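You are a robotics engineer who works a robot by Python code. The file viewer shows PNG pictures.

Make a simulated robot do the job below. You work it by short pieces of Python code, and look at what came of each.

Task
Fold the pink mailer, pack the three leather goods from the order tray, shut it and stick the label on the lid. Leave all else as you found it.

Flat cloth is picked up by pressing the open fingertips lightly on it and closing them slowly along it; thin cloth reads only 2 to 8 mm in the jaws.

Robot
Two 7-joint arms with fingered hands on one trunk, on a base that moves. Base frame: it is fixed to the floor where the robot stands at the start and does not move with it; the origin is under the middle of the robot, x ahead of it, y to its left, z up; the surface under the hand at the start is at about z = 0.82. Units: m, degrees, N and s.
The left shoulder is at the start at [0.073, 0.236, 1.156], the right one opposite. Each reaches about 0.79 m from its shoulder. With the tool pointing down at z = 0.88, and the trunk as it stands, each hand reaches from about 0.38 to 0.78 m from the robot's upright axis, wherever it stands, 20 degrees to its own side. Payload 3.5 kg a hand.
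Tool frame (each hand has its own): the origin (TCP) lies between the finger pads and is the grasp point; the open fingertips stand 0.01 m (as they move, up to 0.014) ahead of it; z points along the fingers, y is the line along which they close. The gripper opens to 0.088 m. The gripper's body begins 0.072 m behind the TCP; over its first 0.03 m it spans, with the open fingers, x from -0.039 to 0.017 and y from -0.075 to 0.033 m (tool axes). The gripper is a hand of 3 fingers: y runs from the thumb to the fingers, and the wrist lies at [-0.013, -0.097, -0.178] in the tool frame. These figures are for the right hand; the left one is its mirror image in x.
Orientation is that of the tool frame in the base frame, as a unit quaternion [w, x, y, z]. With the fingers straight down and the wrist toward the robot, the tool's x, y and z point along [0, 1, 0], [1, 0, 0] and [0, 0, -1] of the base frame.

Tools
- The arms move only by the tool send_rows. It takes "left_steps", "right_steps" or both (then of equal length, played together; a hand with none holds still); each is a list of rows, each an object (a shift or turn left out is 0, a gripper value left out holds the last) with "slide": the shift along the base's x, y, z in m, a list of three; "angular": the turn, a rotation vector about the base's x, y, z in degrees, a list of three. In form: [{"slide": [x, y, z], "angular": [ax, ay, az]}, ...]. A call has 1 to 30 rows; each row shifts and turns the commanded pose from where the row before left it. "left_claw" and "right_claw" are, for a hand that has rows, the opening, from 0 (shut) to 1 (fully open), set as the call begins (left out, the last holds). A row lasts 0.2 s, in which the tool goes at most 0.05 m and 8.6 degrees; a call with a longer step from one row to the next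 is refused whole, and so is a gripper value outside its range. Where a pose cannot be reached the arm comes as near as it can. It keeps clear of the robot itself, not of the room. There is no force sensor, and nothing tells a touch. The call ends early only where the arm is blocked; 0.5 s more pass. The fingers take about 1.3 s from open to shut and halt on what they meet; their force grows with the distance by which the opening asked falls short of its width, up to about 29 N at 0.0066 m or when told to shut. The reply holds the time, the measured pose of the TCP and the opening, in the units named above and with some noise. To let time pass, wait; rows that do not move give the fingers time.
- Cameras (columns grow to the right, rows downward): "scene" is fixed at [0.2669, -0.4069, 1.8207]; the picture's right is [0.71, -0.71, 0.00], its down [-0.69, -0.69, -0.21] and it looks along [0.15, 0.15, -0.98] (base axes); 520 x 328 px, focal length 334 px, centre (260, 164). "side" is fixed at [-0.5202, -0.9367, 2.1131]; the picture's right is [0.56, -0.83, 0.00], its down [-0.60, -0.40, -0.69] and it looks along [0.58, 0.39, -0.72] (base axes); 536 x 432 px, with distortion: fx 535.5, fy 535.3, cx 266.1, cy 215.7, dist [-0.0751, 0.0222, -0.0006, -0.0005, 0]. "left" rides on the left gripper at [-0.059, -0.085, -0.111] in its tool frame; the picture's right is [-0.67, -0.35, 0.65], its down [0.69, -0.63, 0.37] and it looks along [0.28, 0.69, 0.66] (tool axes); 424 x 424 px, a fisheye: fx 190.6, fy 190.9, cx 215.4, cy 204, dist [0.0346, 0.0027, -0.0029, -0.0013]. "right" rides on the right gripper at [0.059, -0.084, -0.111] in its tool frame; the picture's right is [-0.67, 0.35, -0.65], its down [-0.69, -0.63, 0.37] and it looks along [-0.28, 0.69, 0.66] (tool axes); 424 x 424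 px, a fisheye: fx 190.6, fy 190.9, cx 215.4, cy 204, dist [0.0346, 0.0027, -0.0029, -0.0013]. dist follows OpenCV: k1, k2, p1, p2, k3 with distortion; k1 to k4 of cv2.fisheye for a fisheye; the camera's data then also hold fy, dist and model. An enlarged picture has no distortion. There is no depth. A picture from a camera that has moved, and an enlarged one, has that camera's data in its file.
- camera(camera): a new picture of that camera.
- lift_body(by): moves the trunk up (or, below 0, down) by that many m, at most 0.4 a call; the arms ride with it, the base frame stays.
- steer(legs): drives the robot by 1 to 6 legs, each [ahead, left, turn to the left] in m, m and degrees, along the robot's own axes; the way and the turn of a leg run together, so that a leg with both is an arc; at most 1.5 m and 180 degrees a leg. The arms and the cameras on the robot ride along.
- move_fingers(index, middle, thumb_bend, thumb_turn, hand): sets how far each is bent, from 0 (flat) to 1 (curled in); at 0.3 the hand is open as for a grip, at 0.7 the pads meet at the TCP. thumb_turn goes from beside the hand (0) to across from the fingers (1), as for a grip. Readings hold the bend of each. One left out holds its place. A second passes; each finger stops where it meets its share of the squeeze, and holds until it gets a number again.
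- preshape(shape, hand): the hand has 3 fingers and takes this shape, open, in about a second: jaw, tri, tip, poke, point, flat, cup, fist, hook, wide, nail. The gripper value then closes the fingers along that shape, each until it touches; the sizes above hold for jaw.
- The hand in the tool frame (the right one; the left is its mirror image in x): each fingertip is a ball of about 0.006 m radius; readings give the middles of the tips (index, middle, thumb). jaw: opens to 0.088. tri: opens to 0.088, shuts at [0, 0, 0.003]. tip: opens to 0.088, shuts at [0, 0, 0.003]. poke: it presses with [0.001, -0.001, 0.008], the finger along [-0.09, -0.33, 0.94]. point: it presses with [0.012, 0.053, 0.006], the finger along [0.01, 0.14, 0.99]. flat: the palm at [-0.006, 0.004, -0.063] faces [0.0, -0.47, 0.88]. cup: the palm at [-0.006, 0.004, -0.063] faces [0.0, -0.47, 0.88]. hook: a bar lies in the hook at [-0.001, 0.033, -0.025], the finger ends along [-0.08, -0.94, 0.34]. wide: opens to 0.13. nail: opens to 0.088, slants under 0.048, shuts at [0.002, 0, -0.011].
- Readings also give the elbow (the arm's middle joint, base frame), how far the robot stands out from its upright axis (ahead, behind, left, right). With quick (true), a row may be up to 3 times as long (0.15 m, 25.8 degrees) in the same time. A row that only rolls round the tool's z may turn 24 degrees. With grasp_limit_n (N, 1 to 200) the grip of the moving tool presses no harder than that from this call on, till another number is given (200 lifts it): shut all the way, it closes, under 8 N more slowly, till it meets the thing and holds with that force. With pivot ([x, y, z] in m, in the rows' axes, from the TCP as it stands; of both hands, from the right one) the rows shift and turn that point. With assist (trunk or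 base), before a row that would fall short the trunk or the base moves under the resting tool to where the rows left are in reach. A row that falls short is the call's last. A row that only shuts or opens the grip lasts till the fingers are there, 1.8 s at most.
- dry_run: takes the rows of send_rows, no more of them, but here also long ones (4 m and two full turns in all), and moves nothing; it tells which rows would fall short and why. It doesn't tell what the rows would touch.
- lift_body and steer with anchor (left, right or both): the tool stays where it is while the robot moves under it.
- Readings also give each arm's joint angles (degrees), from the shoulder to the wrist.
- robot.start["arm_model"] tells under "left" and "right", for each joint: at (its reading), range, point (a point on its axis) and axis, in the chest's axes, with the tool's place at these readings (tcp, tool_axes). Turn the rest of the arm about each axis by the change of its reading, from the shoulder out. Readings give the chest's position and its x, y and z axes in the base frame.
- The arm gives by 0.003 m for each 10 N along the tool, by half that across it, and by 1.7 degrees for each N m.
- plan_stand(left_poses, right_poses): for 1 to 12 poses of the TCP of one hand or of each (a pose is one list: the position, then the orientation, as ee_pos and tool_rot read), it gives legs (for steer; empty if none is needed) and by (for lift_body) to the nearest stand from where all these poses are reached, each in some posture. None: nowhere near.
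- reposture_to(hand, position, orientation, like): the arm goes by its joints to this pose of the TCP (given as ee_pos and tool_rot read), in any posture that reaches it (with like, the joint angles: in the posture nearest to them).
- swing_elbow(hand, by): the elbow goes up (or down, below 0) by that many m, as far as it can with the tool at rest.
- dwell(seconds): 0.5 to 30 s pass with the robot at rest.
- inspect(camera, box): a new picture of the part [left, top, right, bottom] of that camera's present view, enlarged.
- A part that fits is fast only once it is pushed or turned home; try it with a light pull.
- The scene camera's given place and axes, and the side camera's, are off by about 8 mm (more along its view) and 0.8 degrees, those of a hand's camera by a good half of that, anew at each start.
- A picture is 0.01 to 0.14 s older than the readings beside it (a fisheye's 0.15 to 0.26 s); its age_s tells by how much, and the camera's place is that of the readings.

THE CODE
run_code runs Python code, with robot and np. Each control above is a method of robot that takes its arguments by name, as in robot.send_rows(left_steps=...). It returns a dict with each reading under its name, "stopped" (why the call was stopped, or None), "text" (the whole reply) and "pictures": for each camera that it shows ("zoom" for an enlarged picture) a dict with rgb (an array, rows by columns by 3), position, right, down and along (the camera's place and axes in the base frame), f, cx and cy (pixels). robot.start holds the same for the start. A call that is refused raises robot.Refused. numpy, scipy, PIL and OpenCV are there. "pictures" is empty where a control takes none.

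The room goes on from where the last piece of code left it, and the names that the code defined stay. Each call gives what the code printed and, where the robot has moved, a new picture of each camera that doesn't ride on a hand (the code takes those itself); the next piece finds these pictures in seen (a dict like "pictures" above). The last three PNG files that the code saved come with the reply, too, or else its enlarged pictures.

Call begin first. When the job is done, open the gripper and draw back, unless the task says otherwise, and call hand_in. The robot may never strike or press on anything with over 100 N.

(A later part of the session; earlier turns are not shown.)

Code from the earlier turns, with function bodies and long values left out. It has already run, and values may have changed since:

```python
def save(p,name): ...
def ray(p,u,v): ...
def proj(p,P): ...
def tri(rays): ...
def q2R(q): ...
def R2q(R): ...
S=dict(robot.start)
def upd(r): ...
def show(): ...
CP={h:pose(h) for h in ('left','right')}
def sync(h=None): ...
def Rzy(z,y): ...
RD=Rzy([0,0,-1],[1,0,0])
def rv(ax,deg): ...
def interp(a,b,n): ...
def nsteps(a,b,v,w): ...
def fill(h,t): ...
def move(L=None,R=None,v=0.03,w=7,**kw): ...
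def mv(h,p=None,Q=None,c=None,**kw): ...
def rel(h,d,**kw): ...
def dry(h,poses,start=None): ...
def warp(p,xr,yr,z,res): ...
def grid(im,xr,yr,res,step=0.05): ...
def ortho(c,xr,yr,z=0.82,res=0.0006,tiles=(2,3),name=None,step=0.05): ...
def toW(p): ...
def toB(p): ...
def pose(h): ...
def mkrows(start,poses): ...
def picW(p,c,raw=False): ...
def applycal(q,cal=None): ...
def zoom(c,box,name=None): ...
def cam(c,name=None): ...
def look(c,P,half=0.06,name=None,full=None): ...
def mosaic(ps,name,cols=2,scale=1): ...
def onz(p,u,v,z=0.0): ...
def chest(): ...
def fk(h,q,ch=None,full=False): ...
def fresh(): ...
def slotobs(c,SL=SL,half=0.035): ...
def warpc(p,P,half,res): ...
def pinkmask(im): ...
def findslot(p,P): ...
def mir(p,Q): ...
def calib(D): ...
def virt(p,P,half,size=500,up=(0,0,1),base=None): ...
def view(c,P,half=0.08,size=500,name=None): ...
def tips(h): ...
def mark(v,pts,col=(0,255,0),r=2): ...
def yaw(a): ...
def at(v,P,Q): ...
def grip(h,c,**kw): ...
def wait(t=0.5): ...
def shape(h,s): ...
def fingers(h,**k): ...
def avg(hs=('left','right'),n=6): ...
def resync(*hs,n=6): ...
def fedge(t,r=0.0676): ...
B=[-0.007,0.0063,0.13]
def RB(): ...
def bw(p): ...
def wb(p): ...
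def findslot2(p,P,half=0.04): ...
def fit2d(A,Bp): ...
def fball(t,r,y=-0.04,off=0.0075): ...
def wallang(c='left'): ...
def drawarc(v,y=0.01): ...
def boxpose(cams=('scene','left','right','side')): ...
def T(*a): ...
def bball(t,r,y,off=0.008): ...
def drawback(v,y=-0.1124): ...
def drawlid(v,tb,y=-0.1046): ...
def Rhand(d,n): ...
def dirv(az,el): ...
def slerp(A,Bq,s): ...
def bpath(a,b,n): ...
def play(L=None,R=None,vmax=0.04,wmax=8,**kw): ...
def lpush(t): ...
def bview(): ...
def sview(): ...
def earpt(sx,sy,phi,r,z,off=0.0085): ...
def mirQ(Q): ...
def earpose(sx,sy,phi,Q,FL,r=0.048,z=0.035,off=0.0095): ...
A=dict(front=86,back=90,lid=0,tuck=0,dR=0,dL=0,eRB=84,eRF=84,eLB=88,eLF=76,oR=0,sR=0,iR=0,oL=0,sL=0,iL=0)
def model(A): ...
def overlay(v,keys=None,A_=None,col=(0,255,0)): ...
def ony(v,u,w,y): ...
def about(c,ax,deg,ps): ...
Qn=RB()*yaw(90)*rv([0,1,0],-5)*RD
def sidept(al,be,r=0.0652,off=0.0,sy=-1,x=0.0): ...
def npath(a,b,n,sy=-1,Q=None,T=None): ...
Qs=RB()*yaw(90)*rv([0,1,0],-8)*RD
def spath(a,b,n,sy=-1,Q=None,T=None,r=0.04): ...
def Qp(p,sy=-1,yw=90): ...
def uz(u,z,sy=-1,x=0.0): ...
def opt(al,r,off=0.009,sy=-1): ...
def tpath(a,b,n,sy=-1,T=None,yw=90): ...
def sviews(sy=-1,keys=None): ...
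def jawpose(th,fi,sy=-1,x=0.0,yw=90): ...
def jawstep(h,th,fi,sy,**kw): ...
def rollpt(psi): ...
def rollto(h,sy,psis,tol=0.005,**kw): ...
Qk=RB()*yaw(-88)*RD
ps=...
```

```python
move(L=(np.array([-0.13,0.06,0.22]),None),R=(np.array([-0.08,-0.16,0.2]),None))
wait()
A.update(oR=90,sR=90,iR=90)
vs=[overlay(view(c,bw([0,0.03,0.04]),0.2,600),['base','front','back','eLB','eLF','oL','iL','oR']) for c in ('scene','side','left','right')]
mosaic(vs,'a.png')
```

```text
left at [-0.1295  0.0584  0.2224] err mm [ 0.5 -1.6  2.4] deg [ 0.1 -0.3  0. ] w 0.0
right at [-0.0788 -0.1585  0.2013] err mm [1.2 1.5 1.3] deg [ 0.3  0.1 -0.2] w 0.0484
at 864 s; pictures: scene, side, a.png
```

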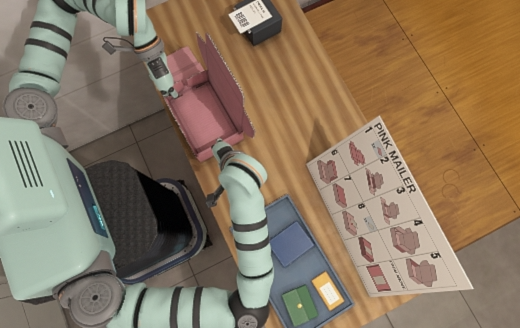

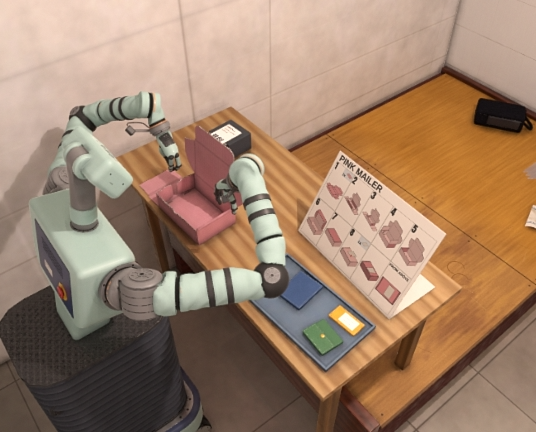

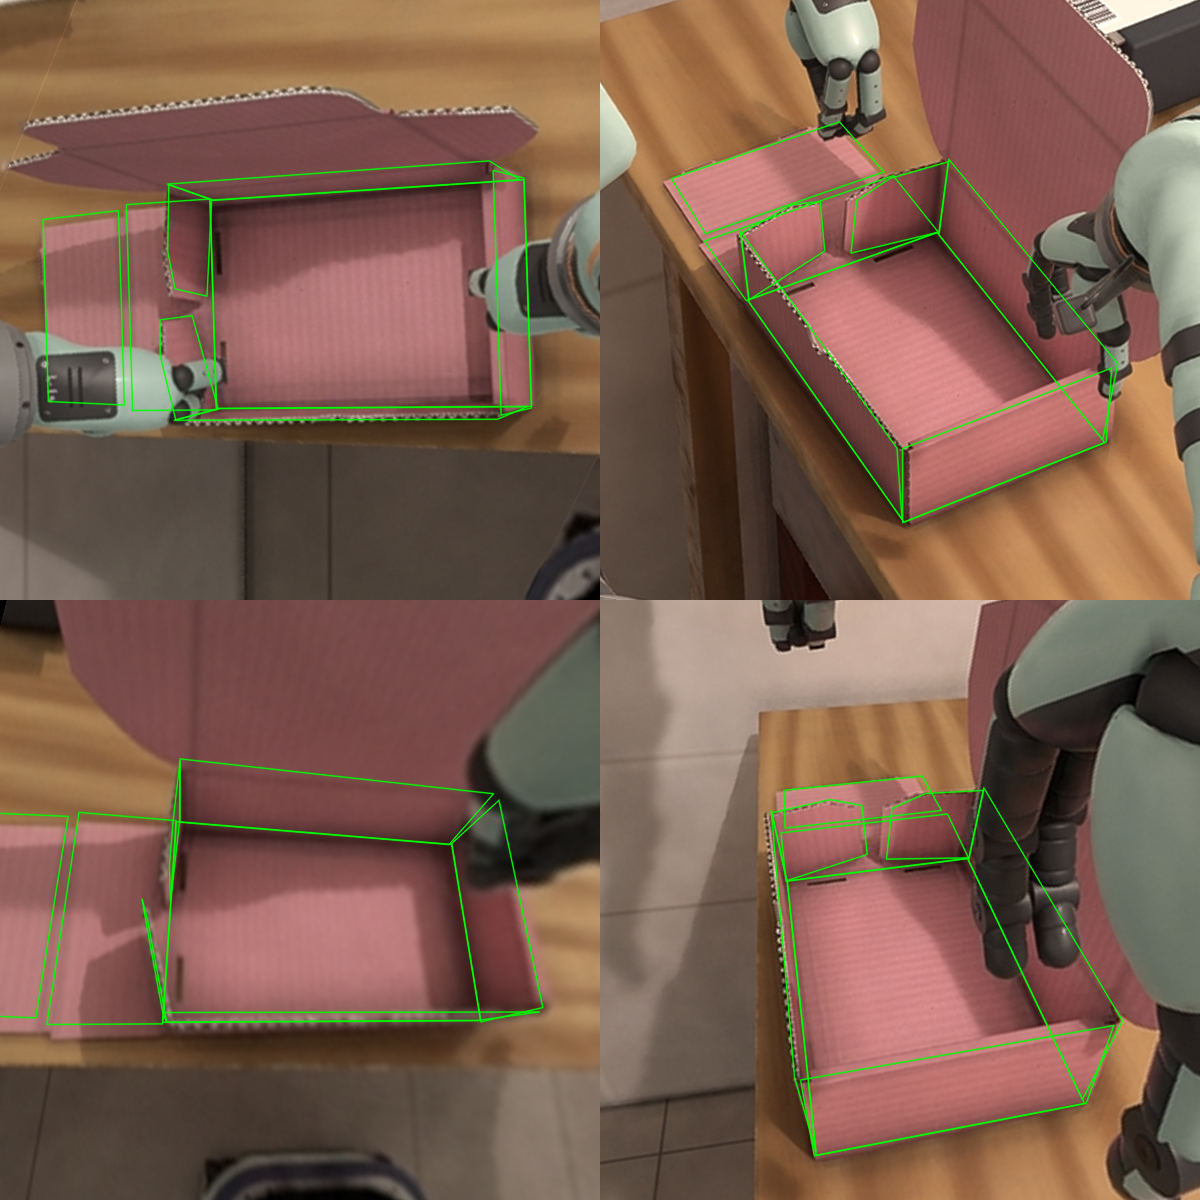

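```python
mv('right',bw([0.0,-0.112,0.11]),Qp(0),c=0.55,quiet=True)
mv('right',bw([0.0,-0.112,0.04]),None,v=0.015)
grip('right',0.0,grasp_limit_n=12); wait(); print(S['right_gripper_width'])
p0=CP['right'][0].copy()
d=np.array([0.008,-0.11,0.0])
tg=about(p0+d,[0,0,1],-B[2],(p0+d,CP['right'][1]))
Bc=np.array([B[0],B[1],0])+d; Bc=about(p0+d,[0,0,1],-B[2],(Bc,RD))[0]
mv('right',tg[0],tg[1],v=0.01)
B[:]=[Bc[0],Bc[1],0.0]; print(B)
mv('left',bw([-0.04,0.12,0.19]),None)
wait()
vs=[overlay(view(c,bw([0,0.03,0.04]),0.2,600),['base','front','back','eLB','eLF','oL','iL','oR']) for c in ('scene','side','left','right')]
mosaic(vs,'a.png')
```

```text
right at [-0.0715 -0.0657  0.0411] err mm [1.7 0.9 1.1] deg [ 0.  -0.   0.1] w 0.0484
0.0022
right at [-0.0634 -0.177   0.0403] err mm [ 1.8 -0.3  0.3] deg [ 0.  -0.1 -0.2] w 0.0001
[np.float64(-0.06520415962967951), np.float64(-0.06462969007693262), 0.0]
left at [-0.1044  0.056   0.1899] err mm [ 0.8  0.6 -0.1] deg [ 0.1 -0.1  0. ] w 0.0
at 874 s; pictures: scene, side, a.png
```

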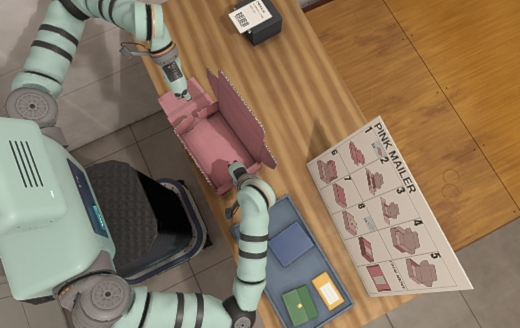

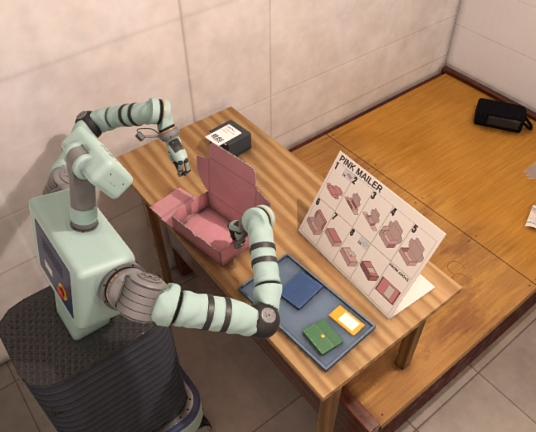

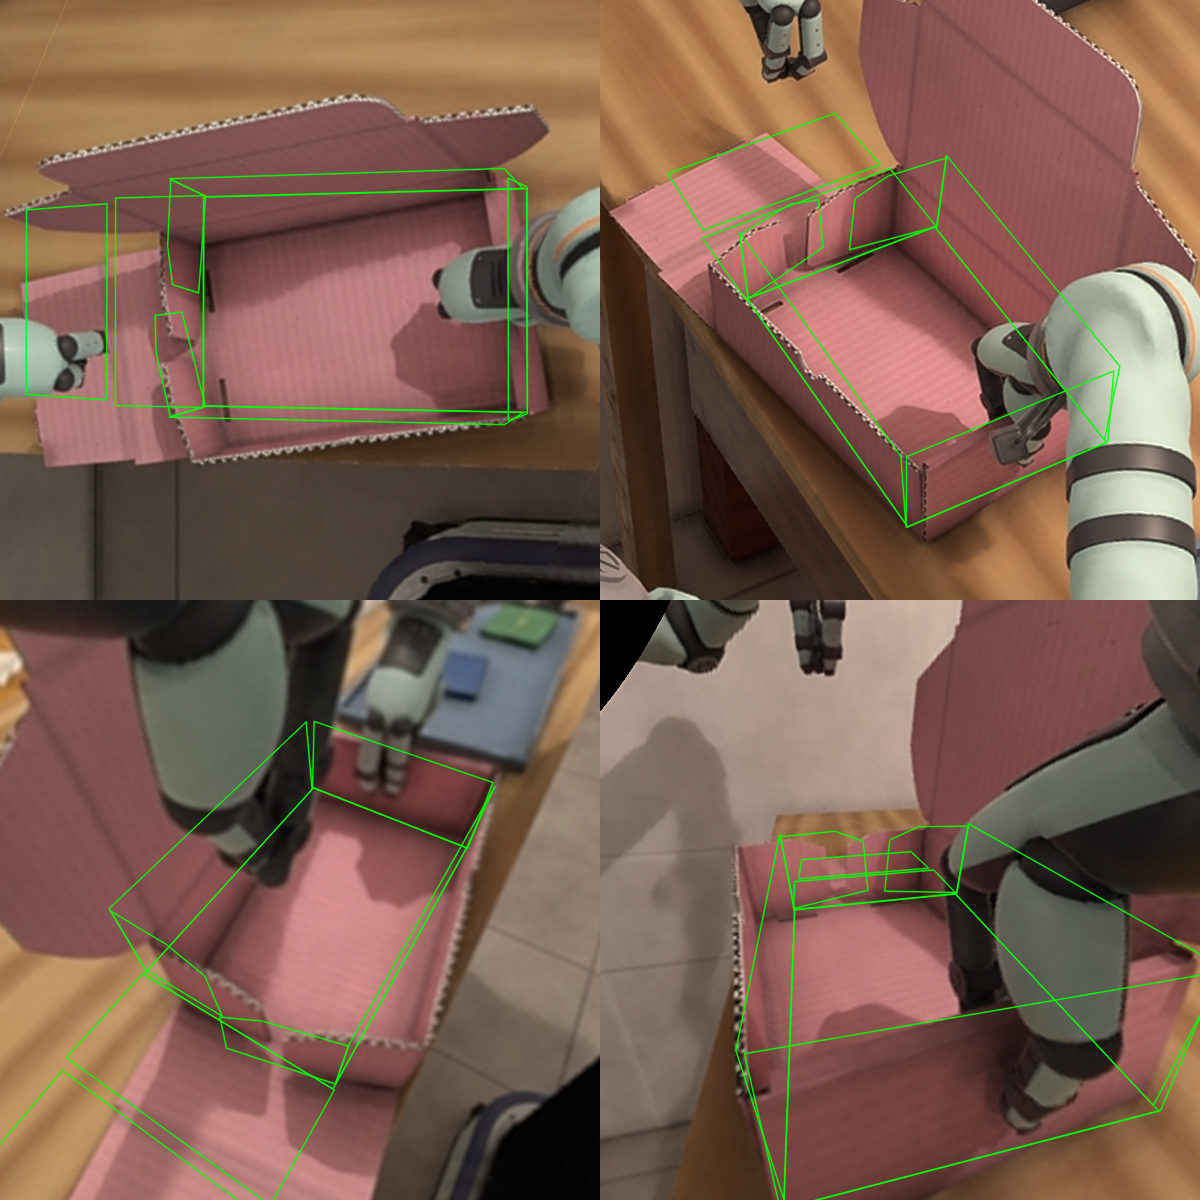

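```python
print(S['right_bend'],S['right_fingertips'])
grip('right',0.45); wait()
B[:]=[-0.083,-0.064,9.0]
boxpose()
vs=[overlay(view(c,bw([0,0.03,0.04]),0.2,600),['base','front','back','eLB','eLF','oL','iL','oR']) for c in ('scene','side','left','right')]
mosaic(vs,'a.png')
```

```text
[0.69, 0.7, 0.64, 1.0] [[0.0051, 0.0032, 0.0043], [-0.0096, 0.006, 0.0025], [0.0004, -0.0128, 0.0023]]
B [-0.0796 -0.0679  9.0774] [('scene', 1), ('right', 0), ('right', 1)] res mm [0.9 0.1 0.9]
at 876 s; pictures: scene, side, a.png
```

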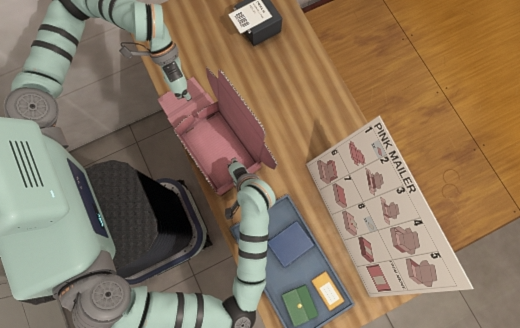

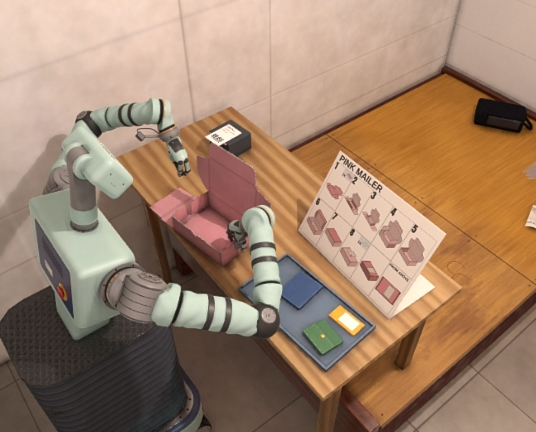

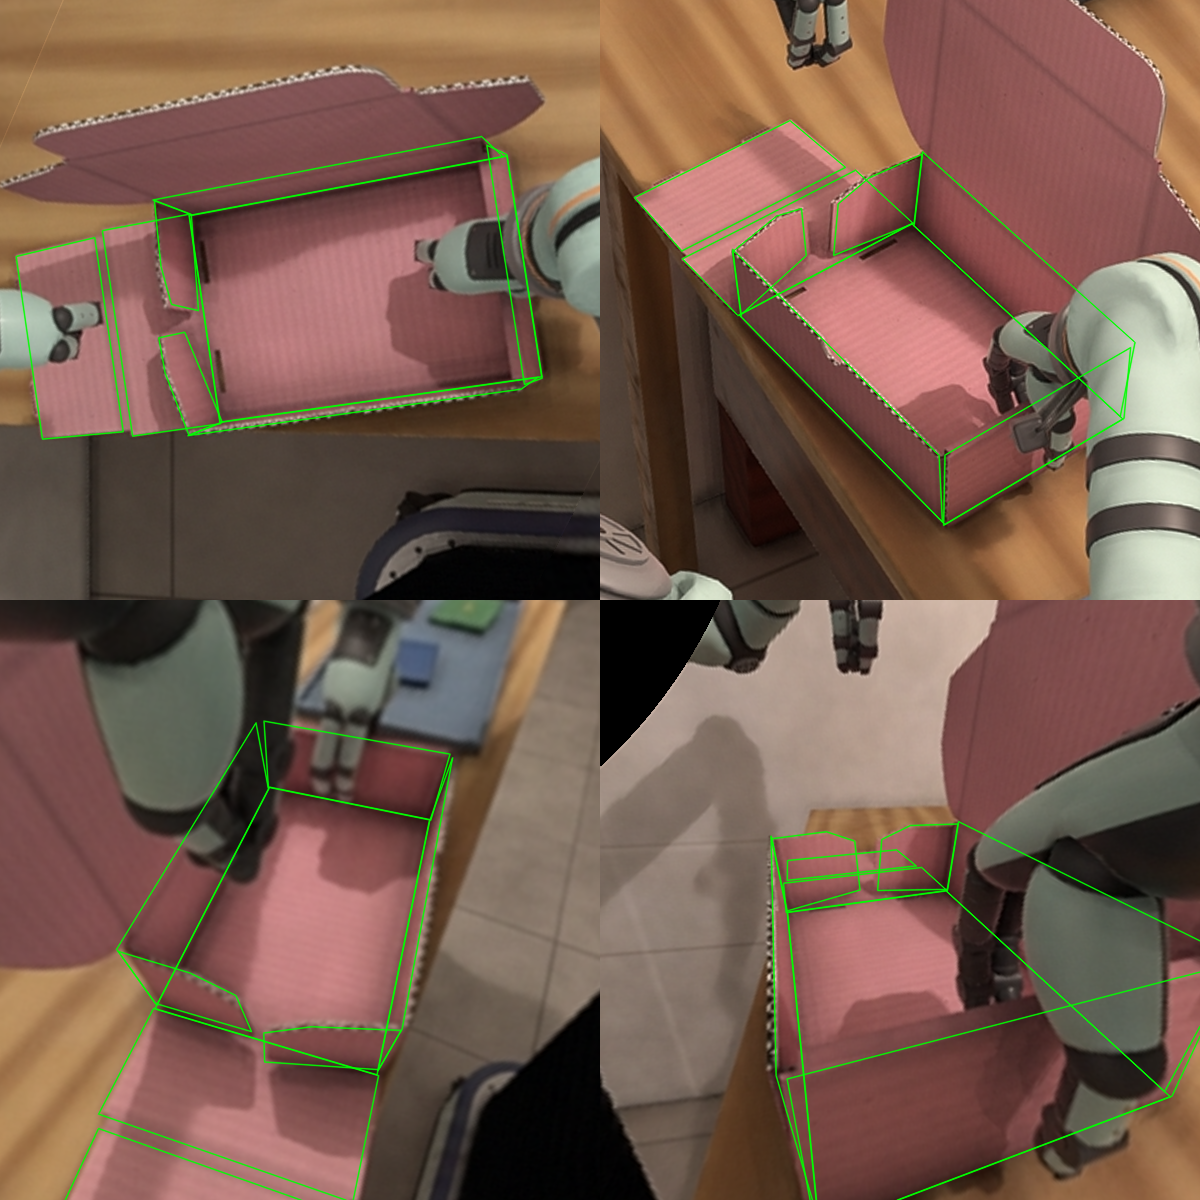

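```python
rel('right',[0,0,0.08],quiet=True)
mv('right',np.array([-0.10,-0.22,0.18]),None,quiet=True)
mv('left',bw([-0.077,0.045,0.13]),RB()*RD,c=0.45,quiet=True)
mv('left',bw([-0.0765,0.045,0.042]),None,v=0.015)
grip('left',0.0,grasp_limit_n=12); wait(); print(S['left_gripper_width'],S['left_fingertips'])
p0=CP['left'][0].copy()
mv('left',p0+[0.026,0.003,0],yaw(-5)*CP['left'][1],v=0.008,w=2)
grip('left',0.45); wait()
B[:]=[-0.06,-0.062,4.0]
boxpose()
vs=[overlay(view(c,bw([0,0.03,0.04]),0.2,600),['base','front','back','eLB','eLF','oL','iL','oR']) for c in ('scene','side','left','right')]
mosaic(vs,'a.png')
```

```text
left at [-0.1626 -0.0364  0.0411] err mm [-0.4 -0.8 -0.9] deg [ 0.1  0.2 -0. ] w 0.0396
0.0 [[-0.0059, 0.0031, 0.0037], [0.01, 0.0021, 0.0031], [-0.0005, -0.0075, 0.0016]]
left at [-0.1372 -0.0327  0.0425] err mm [-0.9 -0.1  0.5] deg [0.2 0.1 0.1] w 0.0
too few [('right', 0)] [array([0.0022, 0.1321, 0.0027])]
at 891 s; pictures: scene, side, a.png
```

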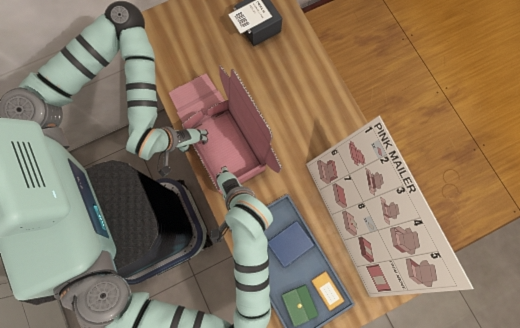

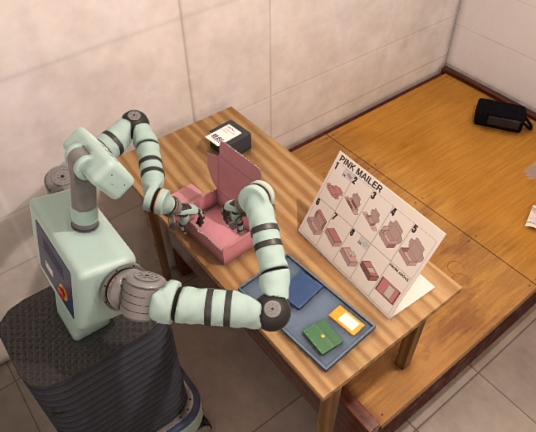

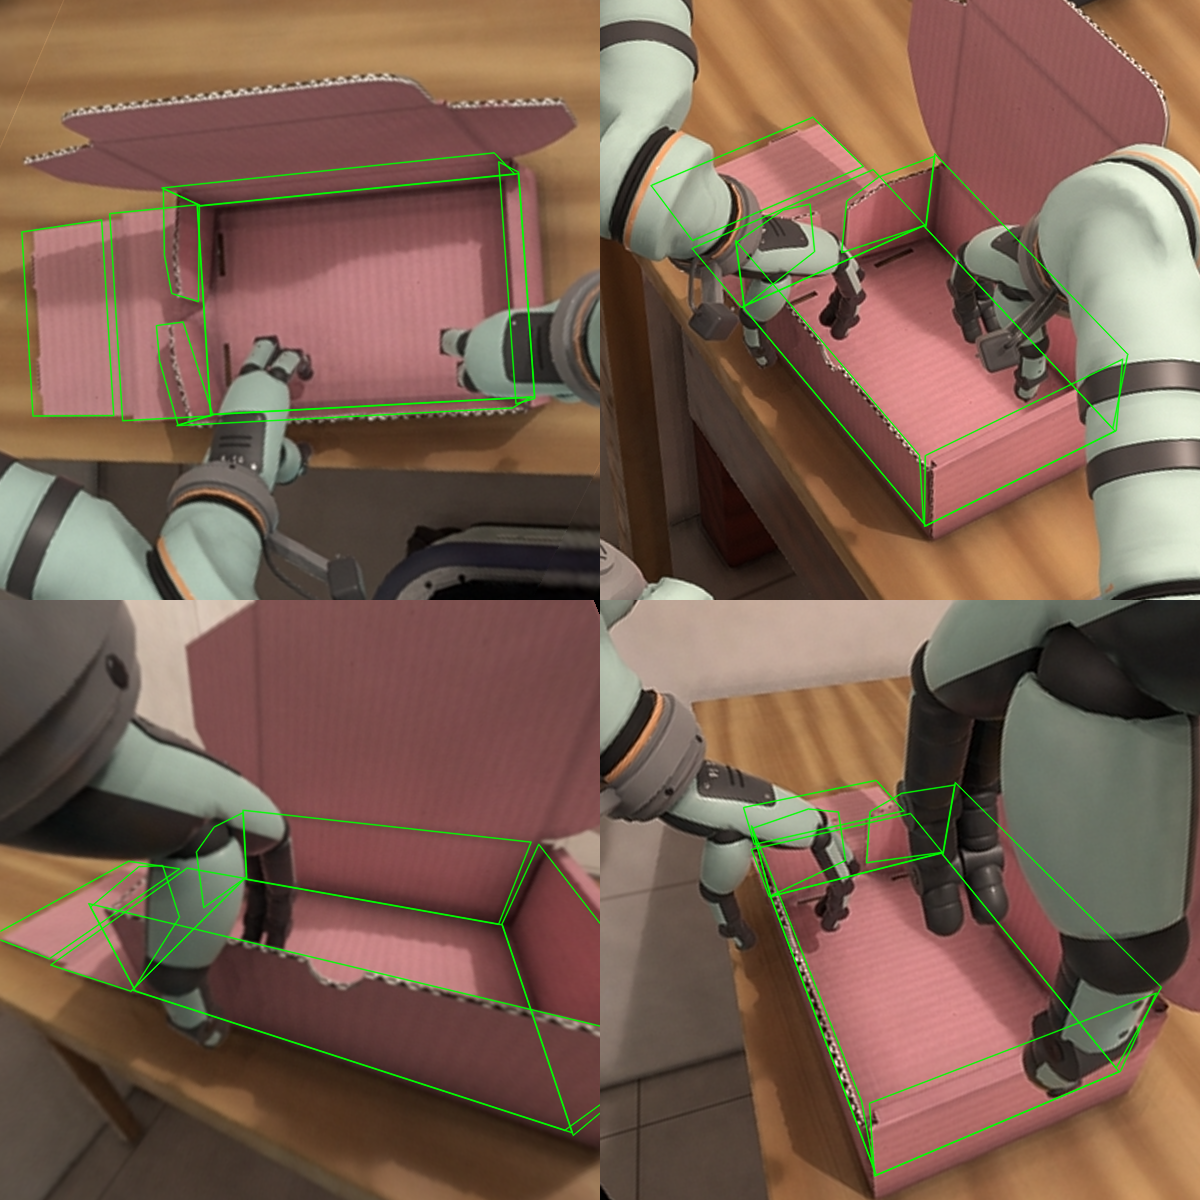

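```python
rel('left',[0,0,0.09],quiet=True)
B[:]=[-0.06,-0.072,3.5]
mv('left',bw([-0.01,0.16,0.15]),RB()*yaw(-30)*RD,c=0.7,quiet=True)
mv('right',bw([-0.015,-0.04,0.11]),RB()*yaw(68)*RD,c=1.0,quiet=True,grasp_limit_n=200)
wait()
boxpose()
vs=[overlay(view(c,bw([0,0.08,0.03]),0.14,600),['base','front','back','eLB','eLF','oL','iL','oR']) for c in ('scene','side','left','right')]
mosaic(vs,'a.png')
```

```text
too few [('scene', 1), ('right', 1)] [array([-0.0403,  0.1081,  0.0027]), array([-0.0411,  0.108 ,  0.0027])]
at 900 s; pictures: scene, side, a.png
```

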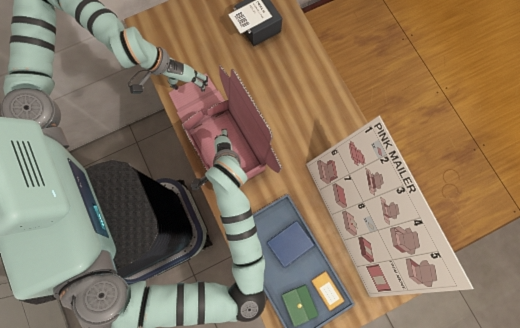

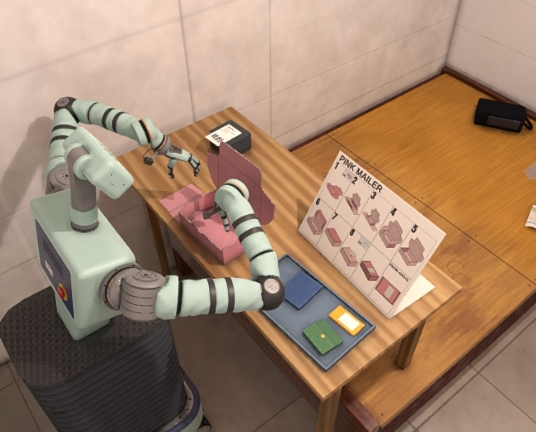

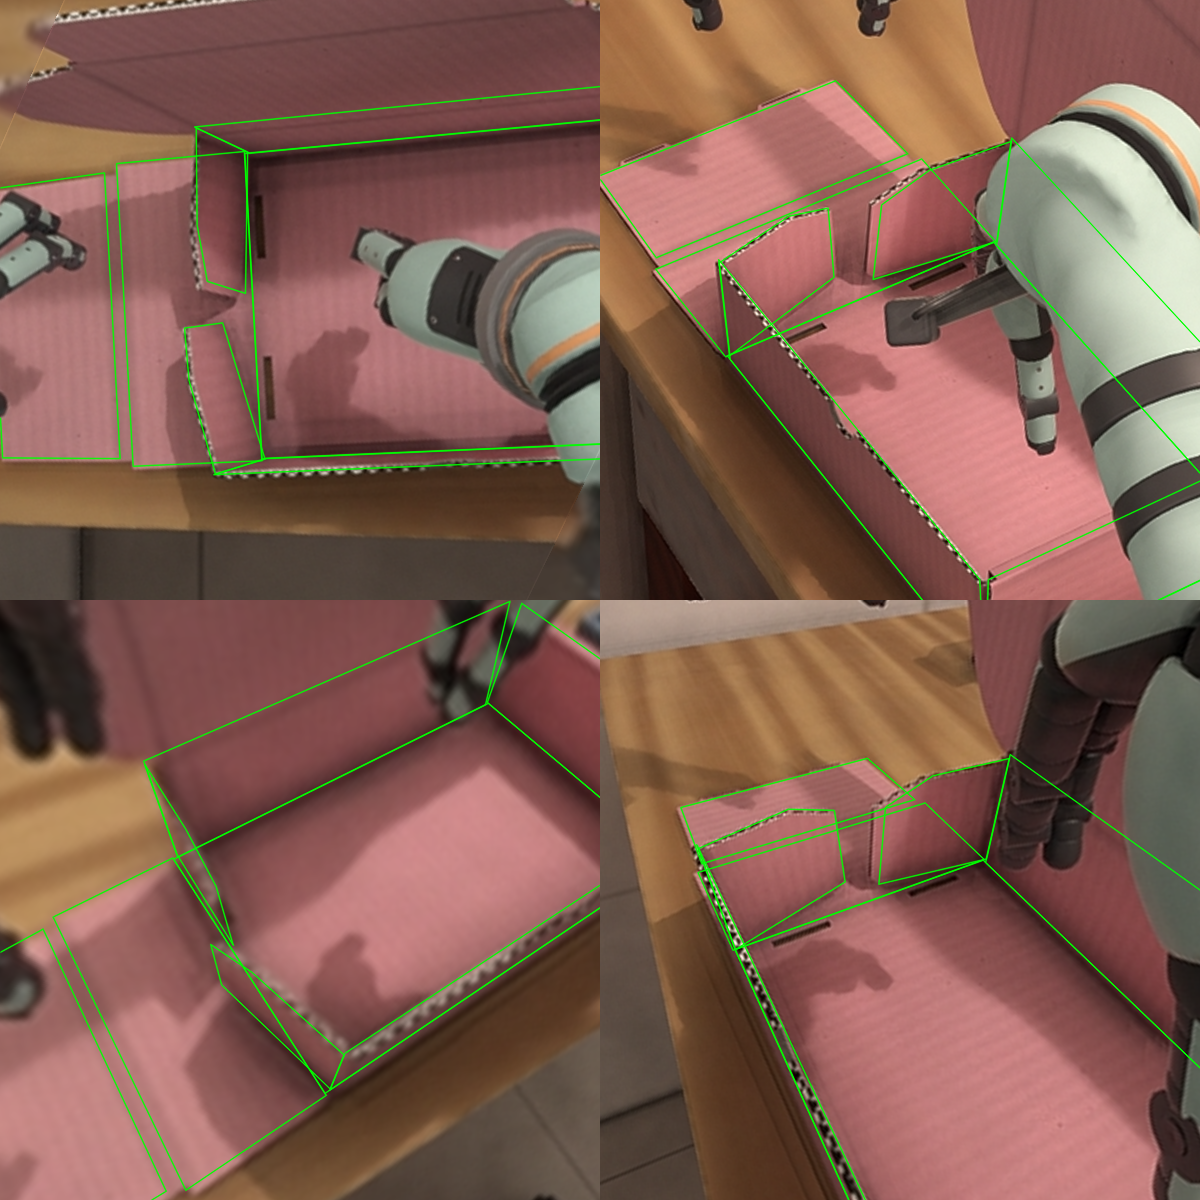

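```python
B[:]=[-0.0615,-0.0726,3.5]
mv('right',bw([-0.015,-0.04,0.025]),None,quiet=True)
mv('right',bw([-0.015,-0.04,0.006]),None,v=0.006)
mv('left',bw([0.0,0.155,0.11]),RB()*RD,quiet=True)
mv('left',bw([0.0,0.15,0.046]),None,v=0.015)
print(wb(tips('left')))
mv('left',bw([0.0,0.115,0.046]),None,v=0.008)
wait()
vs=[overlay(view(c,bw([0,0.10,0.03]),0.12,500),['base','front','back']) for c in ('scene','side','left','right')]
mosaic(vs,'a.png')
```

```text
right at [-0.0723 -0.1132  0.0109] err mm [1.7 0.3 4.9] deg [ 0.9 -0.7 -0.1] w 0.08
left at [-0.0704  0.0756  0.0453] err mm [ 0.3 -1.5 -0.7] deg [ 0.5  0.1 -0.1] w 0.059
[[ 0.0371  0.1438  0.0423]
 [ 0.0358  0.1573  0.0429]
 [-0.037   0.1489  0.0435]]
left at [-0.068   0.0433  0.0449] err mm [ 0.6  1.1 -1.1] deg [ 0.5  0.1 -0.1] w 0.0617
at 911 s; pictures: scene, side, a.png
```

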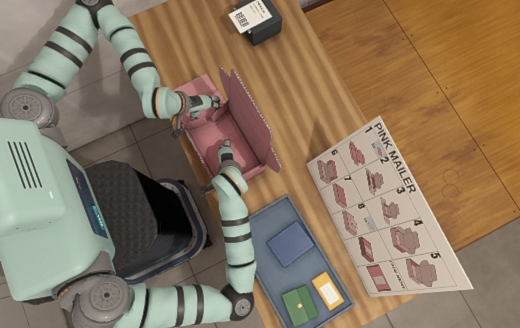

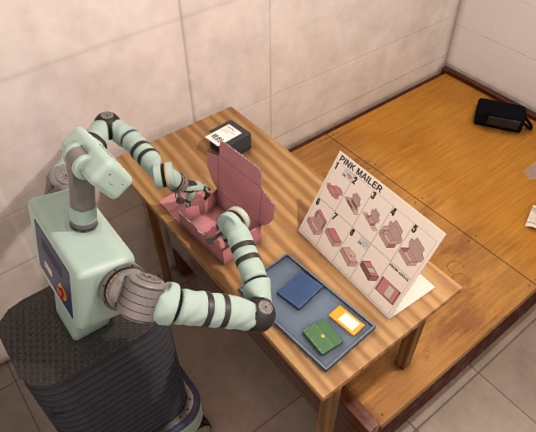

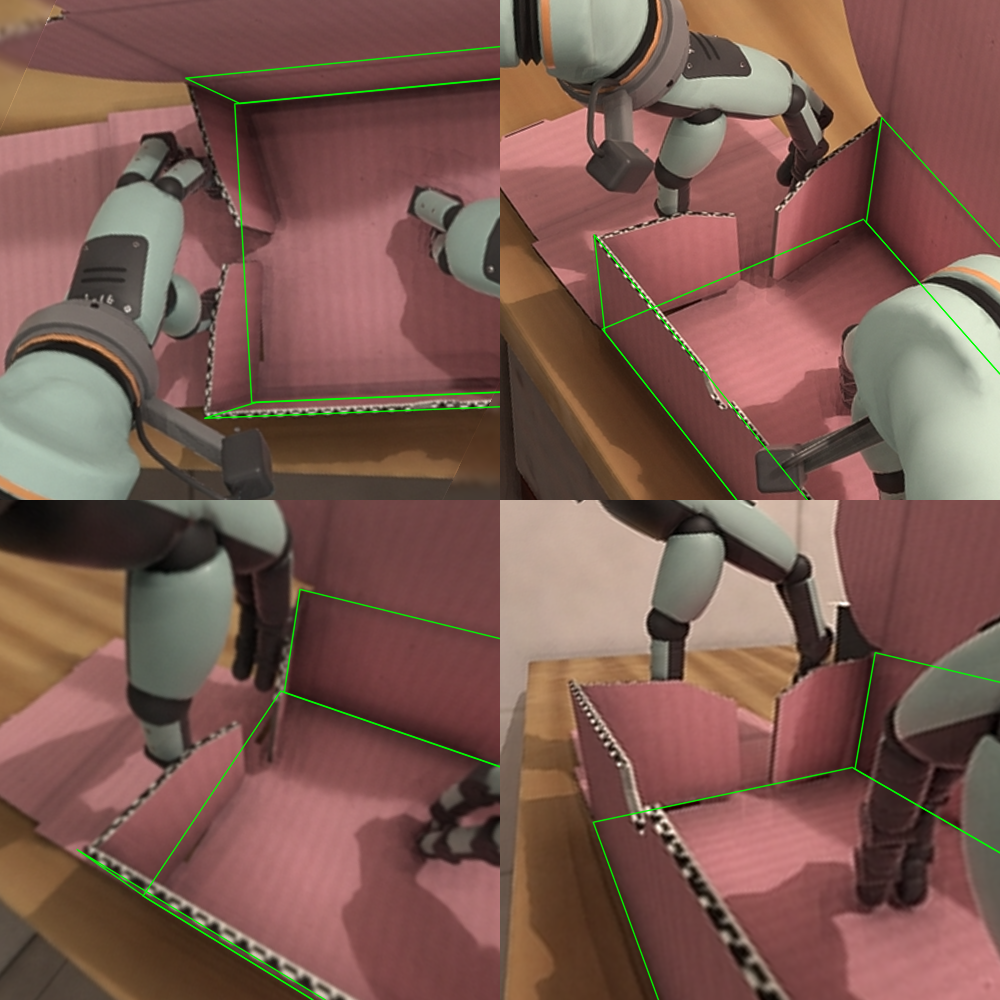

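```python
mv('left',bw([0.0,0.111,0.046]),RB()*yaw(8)*RD,v=0.008,w=3,quiet=True)
mv('left',bw([0.0,0.098,0.046]),None,v=0.005)
wait()
v1=[overlay(view(c,bw([0,0.10,0.03]),0.11,450),['base','front','back']) for c in ('scene','side','right')]
mv('left',bw([0.0,0.15,0.046]),None,v=0.012)
wait()
A.update(eLF=90,eLB=90,back=86)
v2=[overlay(view(c,bw([0,0.10,0.03]),0.11,450),['base','front','back','eLF','eLB']) for c in ('scene','side','right')]
mosaic(v1+v2,'a.png',3)
```

```text
left at [-0.0669  0.0248  0.0453] err mm [ 0.6 -0.4 -0.7] deg [ 0.3  0.1 -0. ] w 0.058
left at [-0.0697  0.0774  0.0468] err mm [0.9 0.3 0.8] deg [ 0.3  0.1 -0.2] w 0.0594
at 919 s; pictures: scene, side, a.png
```

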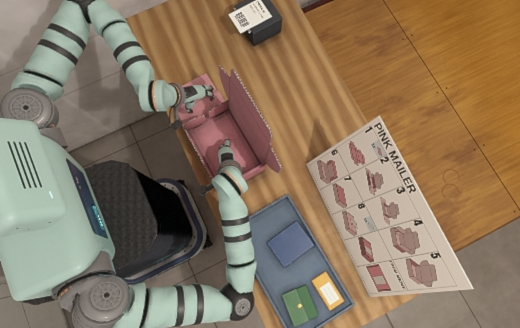

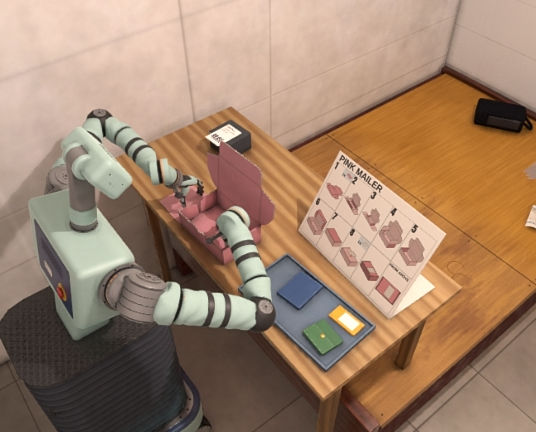

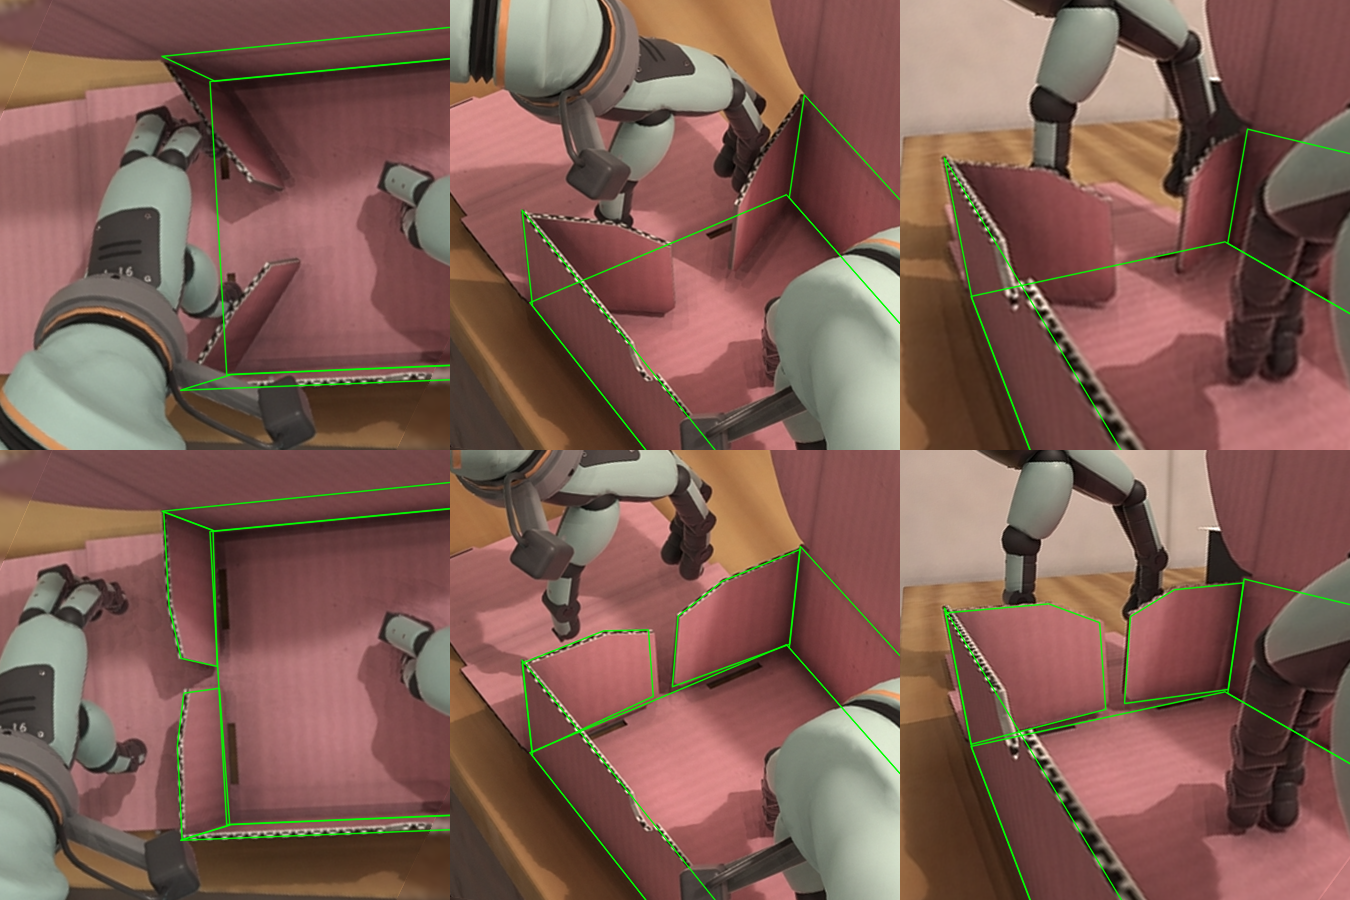

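```python
print(np.round((RB().inv()*Qn).as_matrix(),2)); print(np.round((RB().inv()*Qp(-5,-1)).as_matrix(),2)); print(np.round((RB().inv()*Qs).as_matrix(),2))
mv('left',bw([0.0,0.18,0.11]),None,quiet=True)
QnL=Qp(-5,1)
mv('left',bw([0.0,0.25,0.09]),QnL,quiet=True)
print(toW(S['left_elbow']))
shape('left','nail'); grip('left',0.3); wait(); fingers('left',index=0.9)
THL=np.array(S['left_fingertips'][2]); print(THL)
mv('left',*at(THL,bw([0,0.270,0.02]),QnL),v=0.015)
wait(); print(toW(S['left_elbow'])); print(wb(tips('left')))
vs=[overlay(view(c,bw([0,0.24,0.01]),0.08,450),['oL','iL']) for c in ('scene','side','left')]
mosaic(vs,'a.png',3)
```

```text
[[-1.    0.03  0.  ]
 [ 0.03  1.    0.09]
 [-0.    0.09 -1.  ]]
[[-1.    0.    0.  ]
 [ 0.    1.    0.09]
 [ 0.    0.09 -1.  ]]
[[-1.    0.03  0.  ]
 [ 0.03  0.99  0.14]
 [-0.    0.14 -0.99]]
[-0.3342  0.4149  0.2999]
left bend [0.84, 0.93, 0.5, 1.0] tips [[-0.0037, -0.0046, -0.0254], [0.0089, -0.0032, -0.0395], [-0.0014, -0.0198, -0.0121]]
[-0.0014 -0.0198 -0.0121]
left at [-0.0755  0.1762  0.0112] err mm [-0.2 -0.   1.5] deg [ 0.1 -0.5  0.1] w 0.0073
[-0.3177  0.4138  0.2615]
[[-0.0032  0.2653  0.042 ]
 [ 0.0099  0.256   0.0506]
 [-0.0002  0.2702  0.0217]]
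at 935 s; pictures: scene, side, a.png
```

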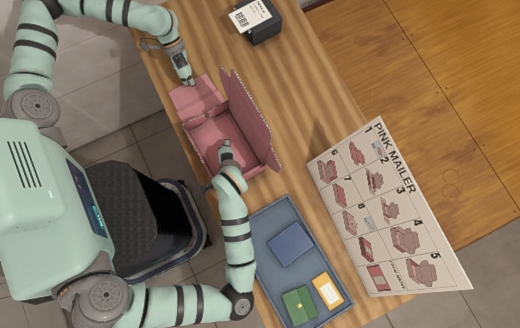

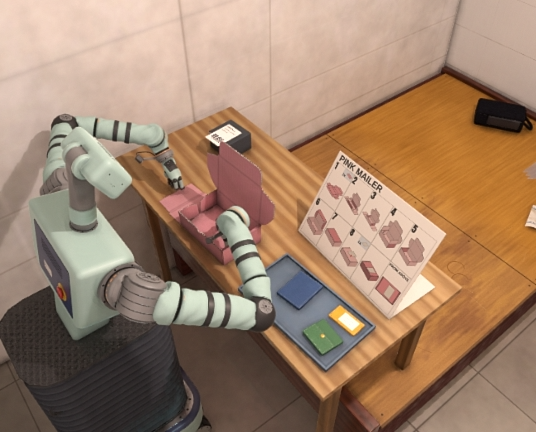

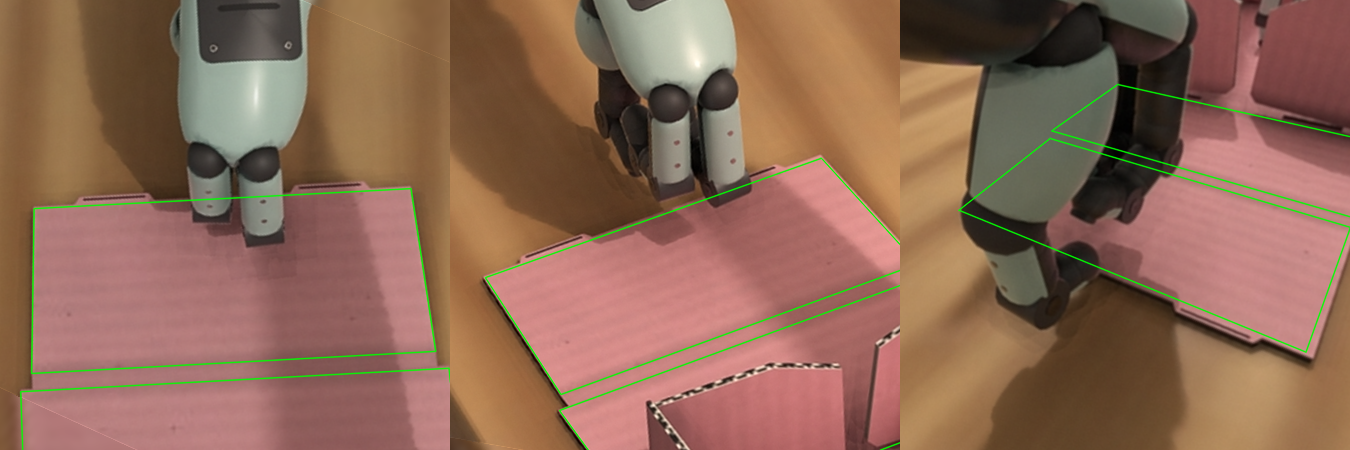

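```python
mv('left',*at(THL,bw([0,0.268,0.009]),QnL),v=0.006,quiet=True)
mv('left',*at(THL,bw([0,0.268,0.005]),QnL),v=0.003); print(wb(tips('left'))[2])
mv('left',*at(THL,bw([0,0.257,0.005]),QnL),v=0.003); print(wb(tips('left'))[2])
wait()
v1=[overlay(view(c,bw([0,0.24,0.01]),0.07,450),['oL','iL']) for c in ('scene','side','left')]
play(L=[at(THL,bw([0,y,z]),QnL) for y,z in [(0.256,0.007),(0.2555,0.010),(0.255,0.013),(0.2545,0.017)]],vmax=0.003); print(wb(tips('left'))[2])
wait()
v2=[overlay(view(c,bw([0,0.24,0.01]),0.07,450),['oL','iL']) for c in ('scene','side','left')]
mosaic(v1+v2,'a.png',3)
```

```text
left at [-0.0754  0.1756 -0.0031] err mm [-0.2  1.4  2.2] deg [ 0.2 -0.6  0.2] w 0.0069
[-0.0003  0.2693  0.0073]
left at [-0.0743  0.1662 -0.004 ] err mm [0.2 3.  1.3] deg [ 0.4 -0.7  0.3] w 0.0077
[0.0009 0.2611 0.0057]
left at [-0.074   0.164   0.0053] err mm [ 0.4  3.3 -1.4] deg [ 0.3 -0.6  0.3] w 0.01
[0.0003 0.2608 0.0136]
at 945 s; pictures: scene, side, a.png
```

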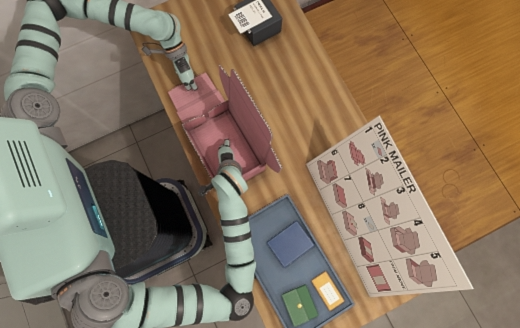

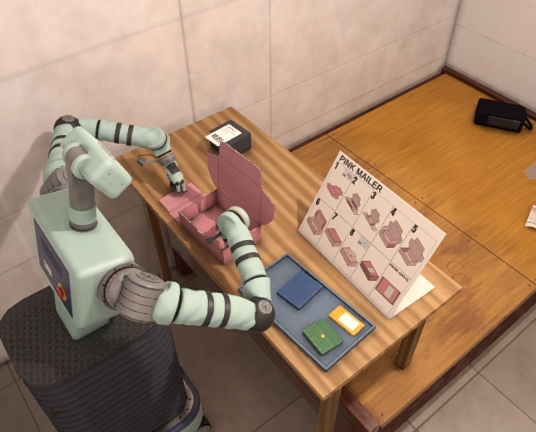

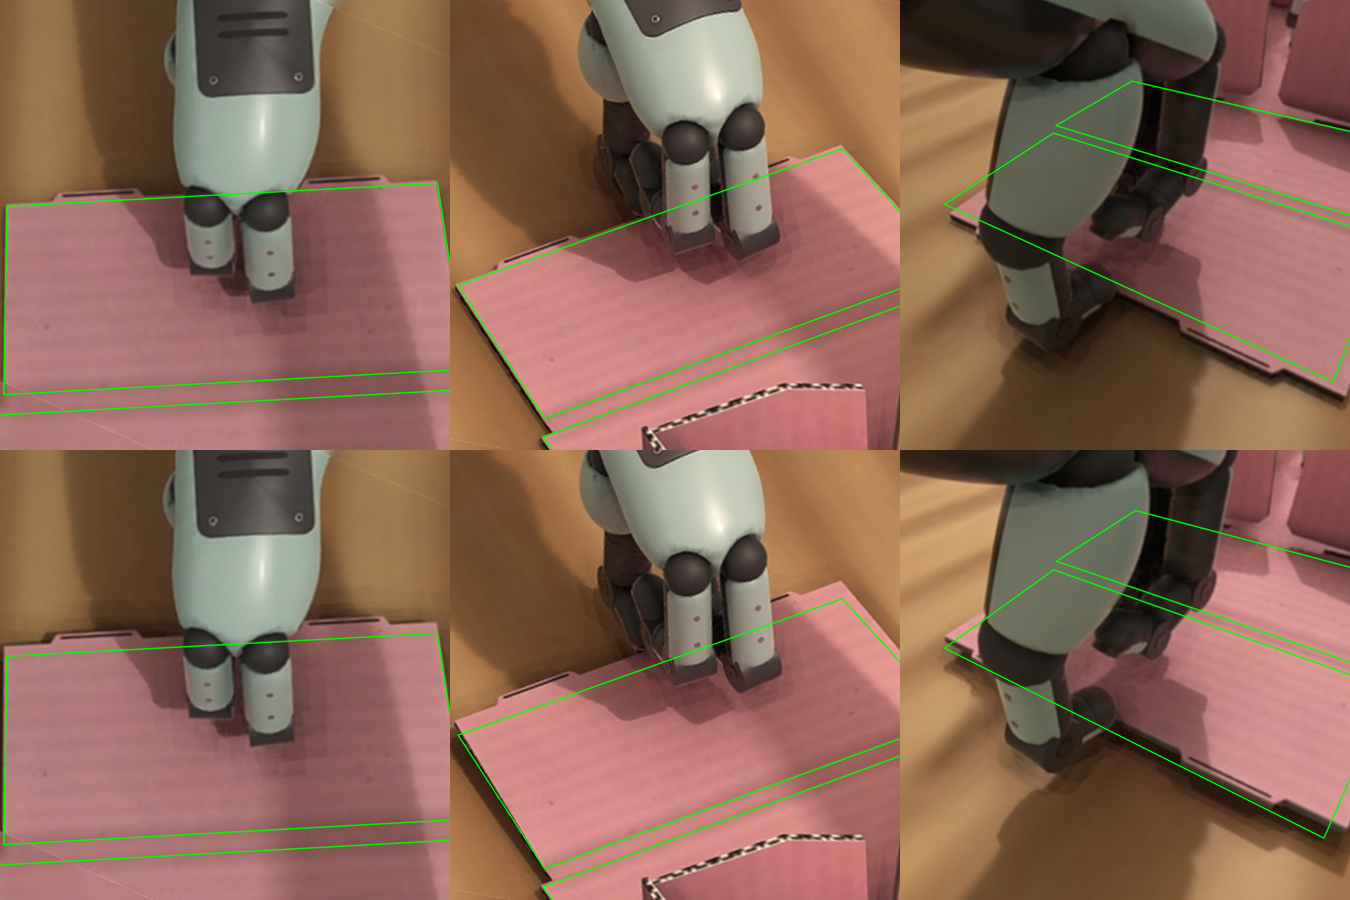

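```python
print([wb(p+Q.apply(THL)).round(4) for p,Q in npath(12,85,5,1,QnL,THL)])
play(L=npath(12,40,10,1,QnL,THL),vmax=0.004); print(wb(tips('left'))[2])
wait()
A.update(iL=35)
v1=[overlay(view(c,bw([0,0.22,0.02]),0.08,450),['oL','iL']) for c in ('scene','side','left')]
mosaic(v1,'a.png',3)
```

```text
[array([0.    , 0.2545, 0.0209]), array([-0.    ,  0.2473,  0.0401]), array([0.    , 0.2347, 0.0561]), array([-0.    ,  0.2177,  0.0675]), array([-0.    ,  0.1982,  0.0731])]
left at [-0.0742  0.1512  0.04  ] err mm [-0.6  3.7  1.2] deg [ 0.3 -0.6  0.3] w 0.0093
[-0.0007  0.248   0.0483]
at 952 s; pictures: scene, side, a.png
```

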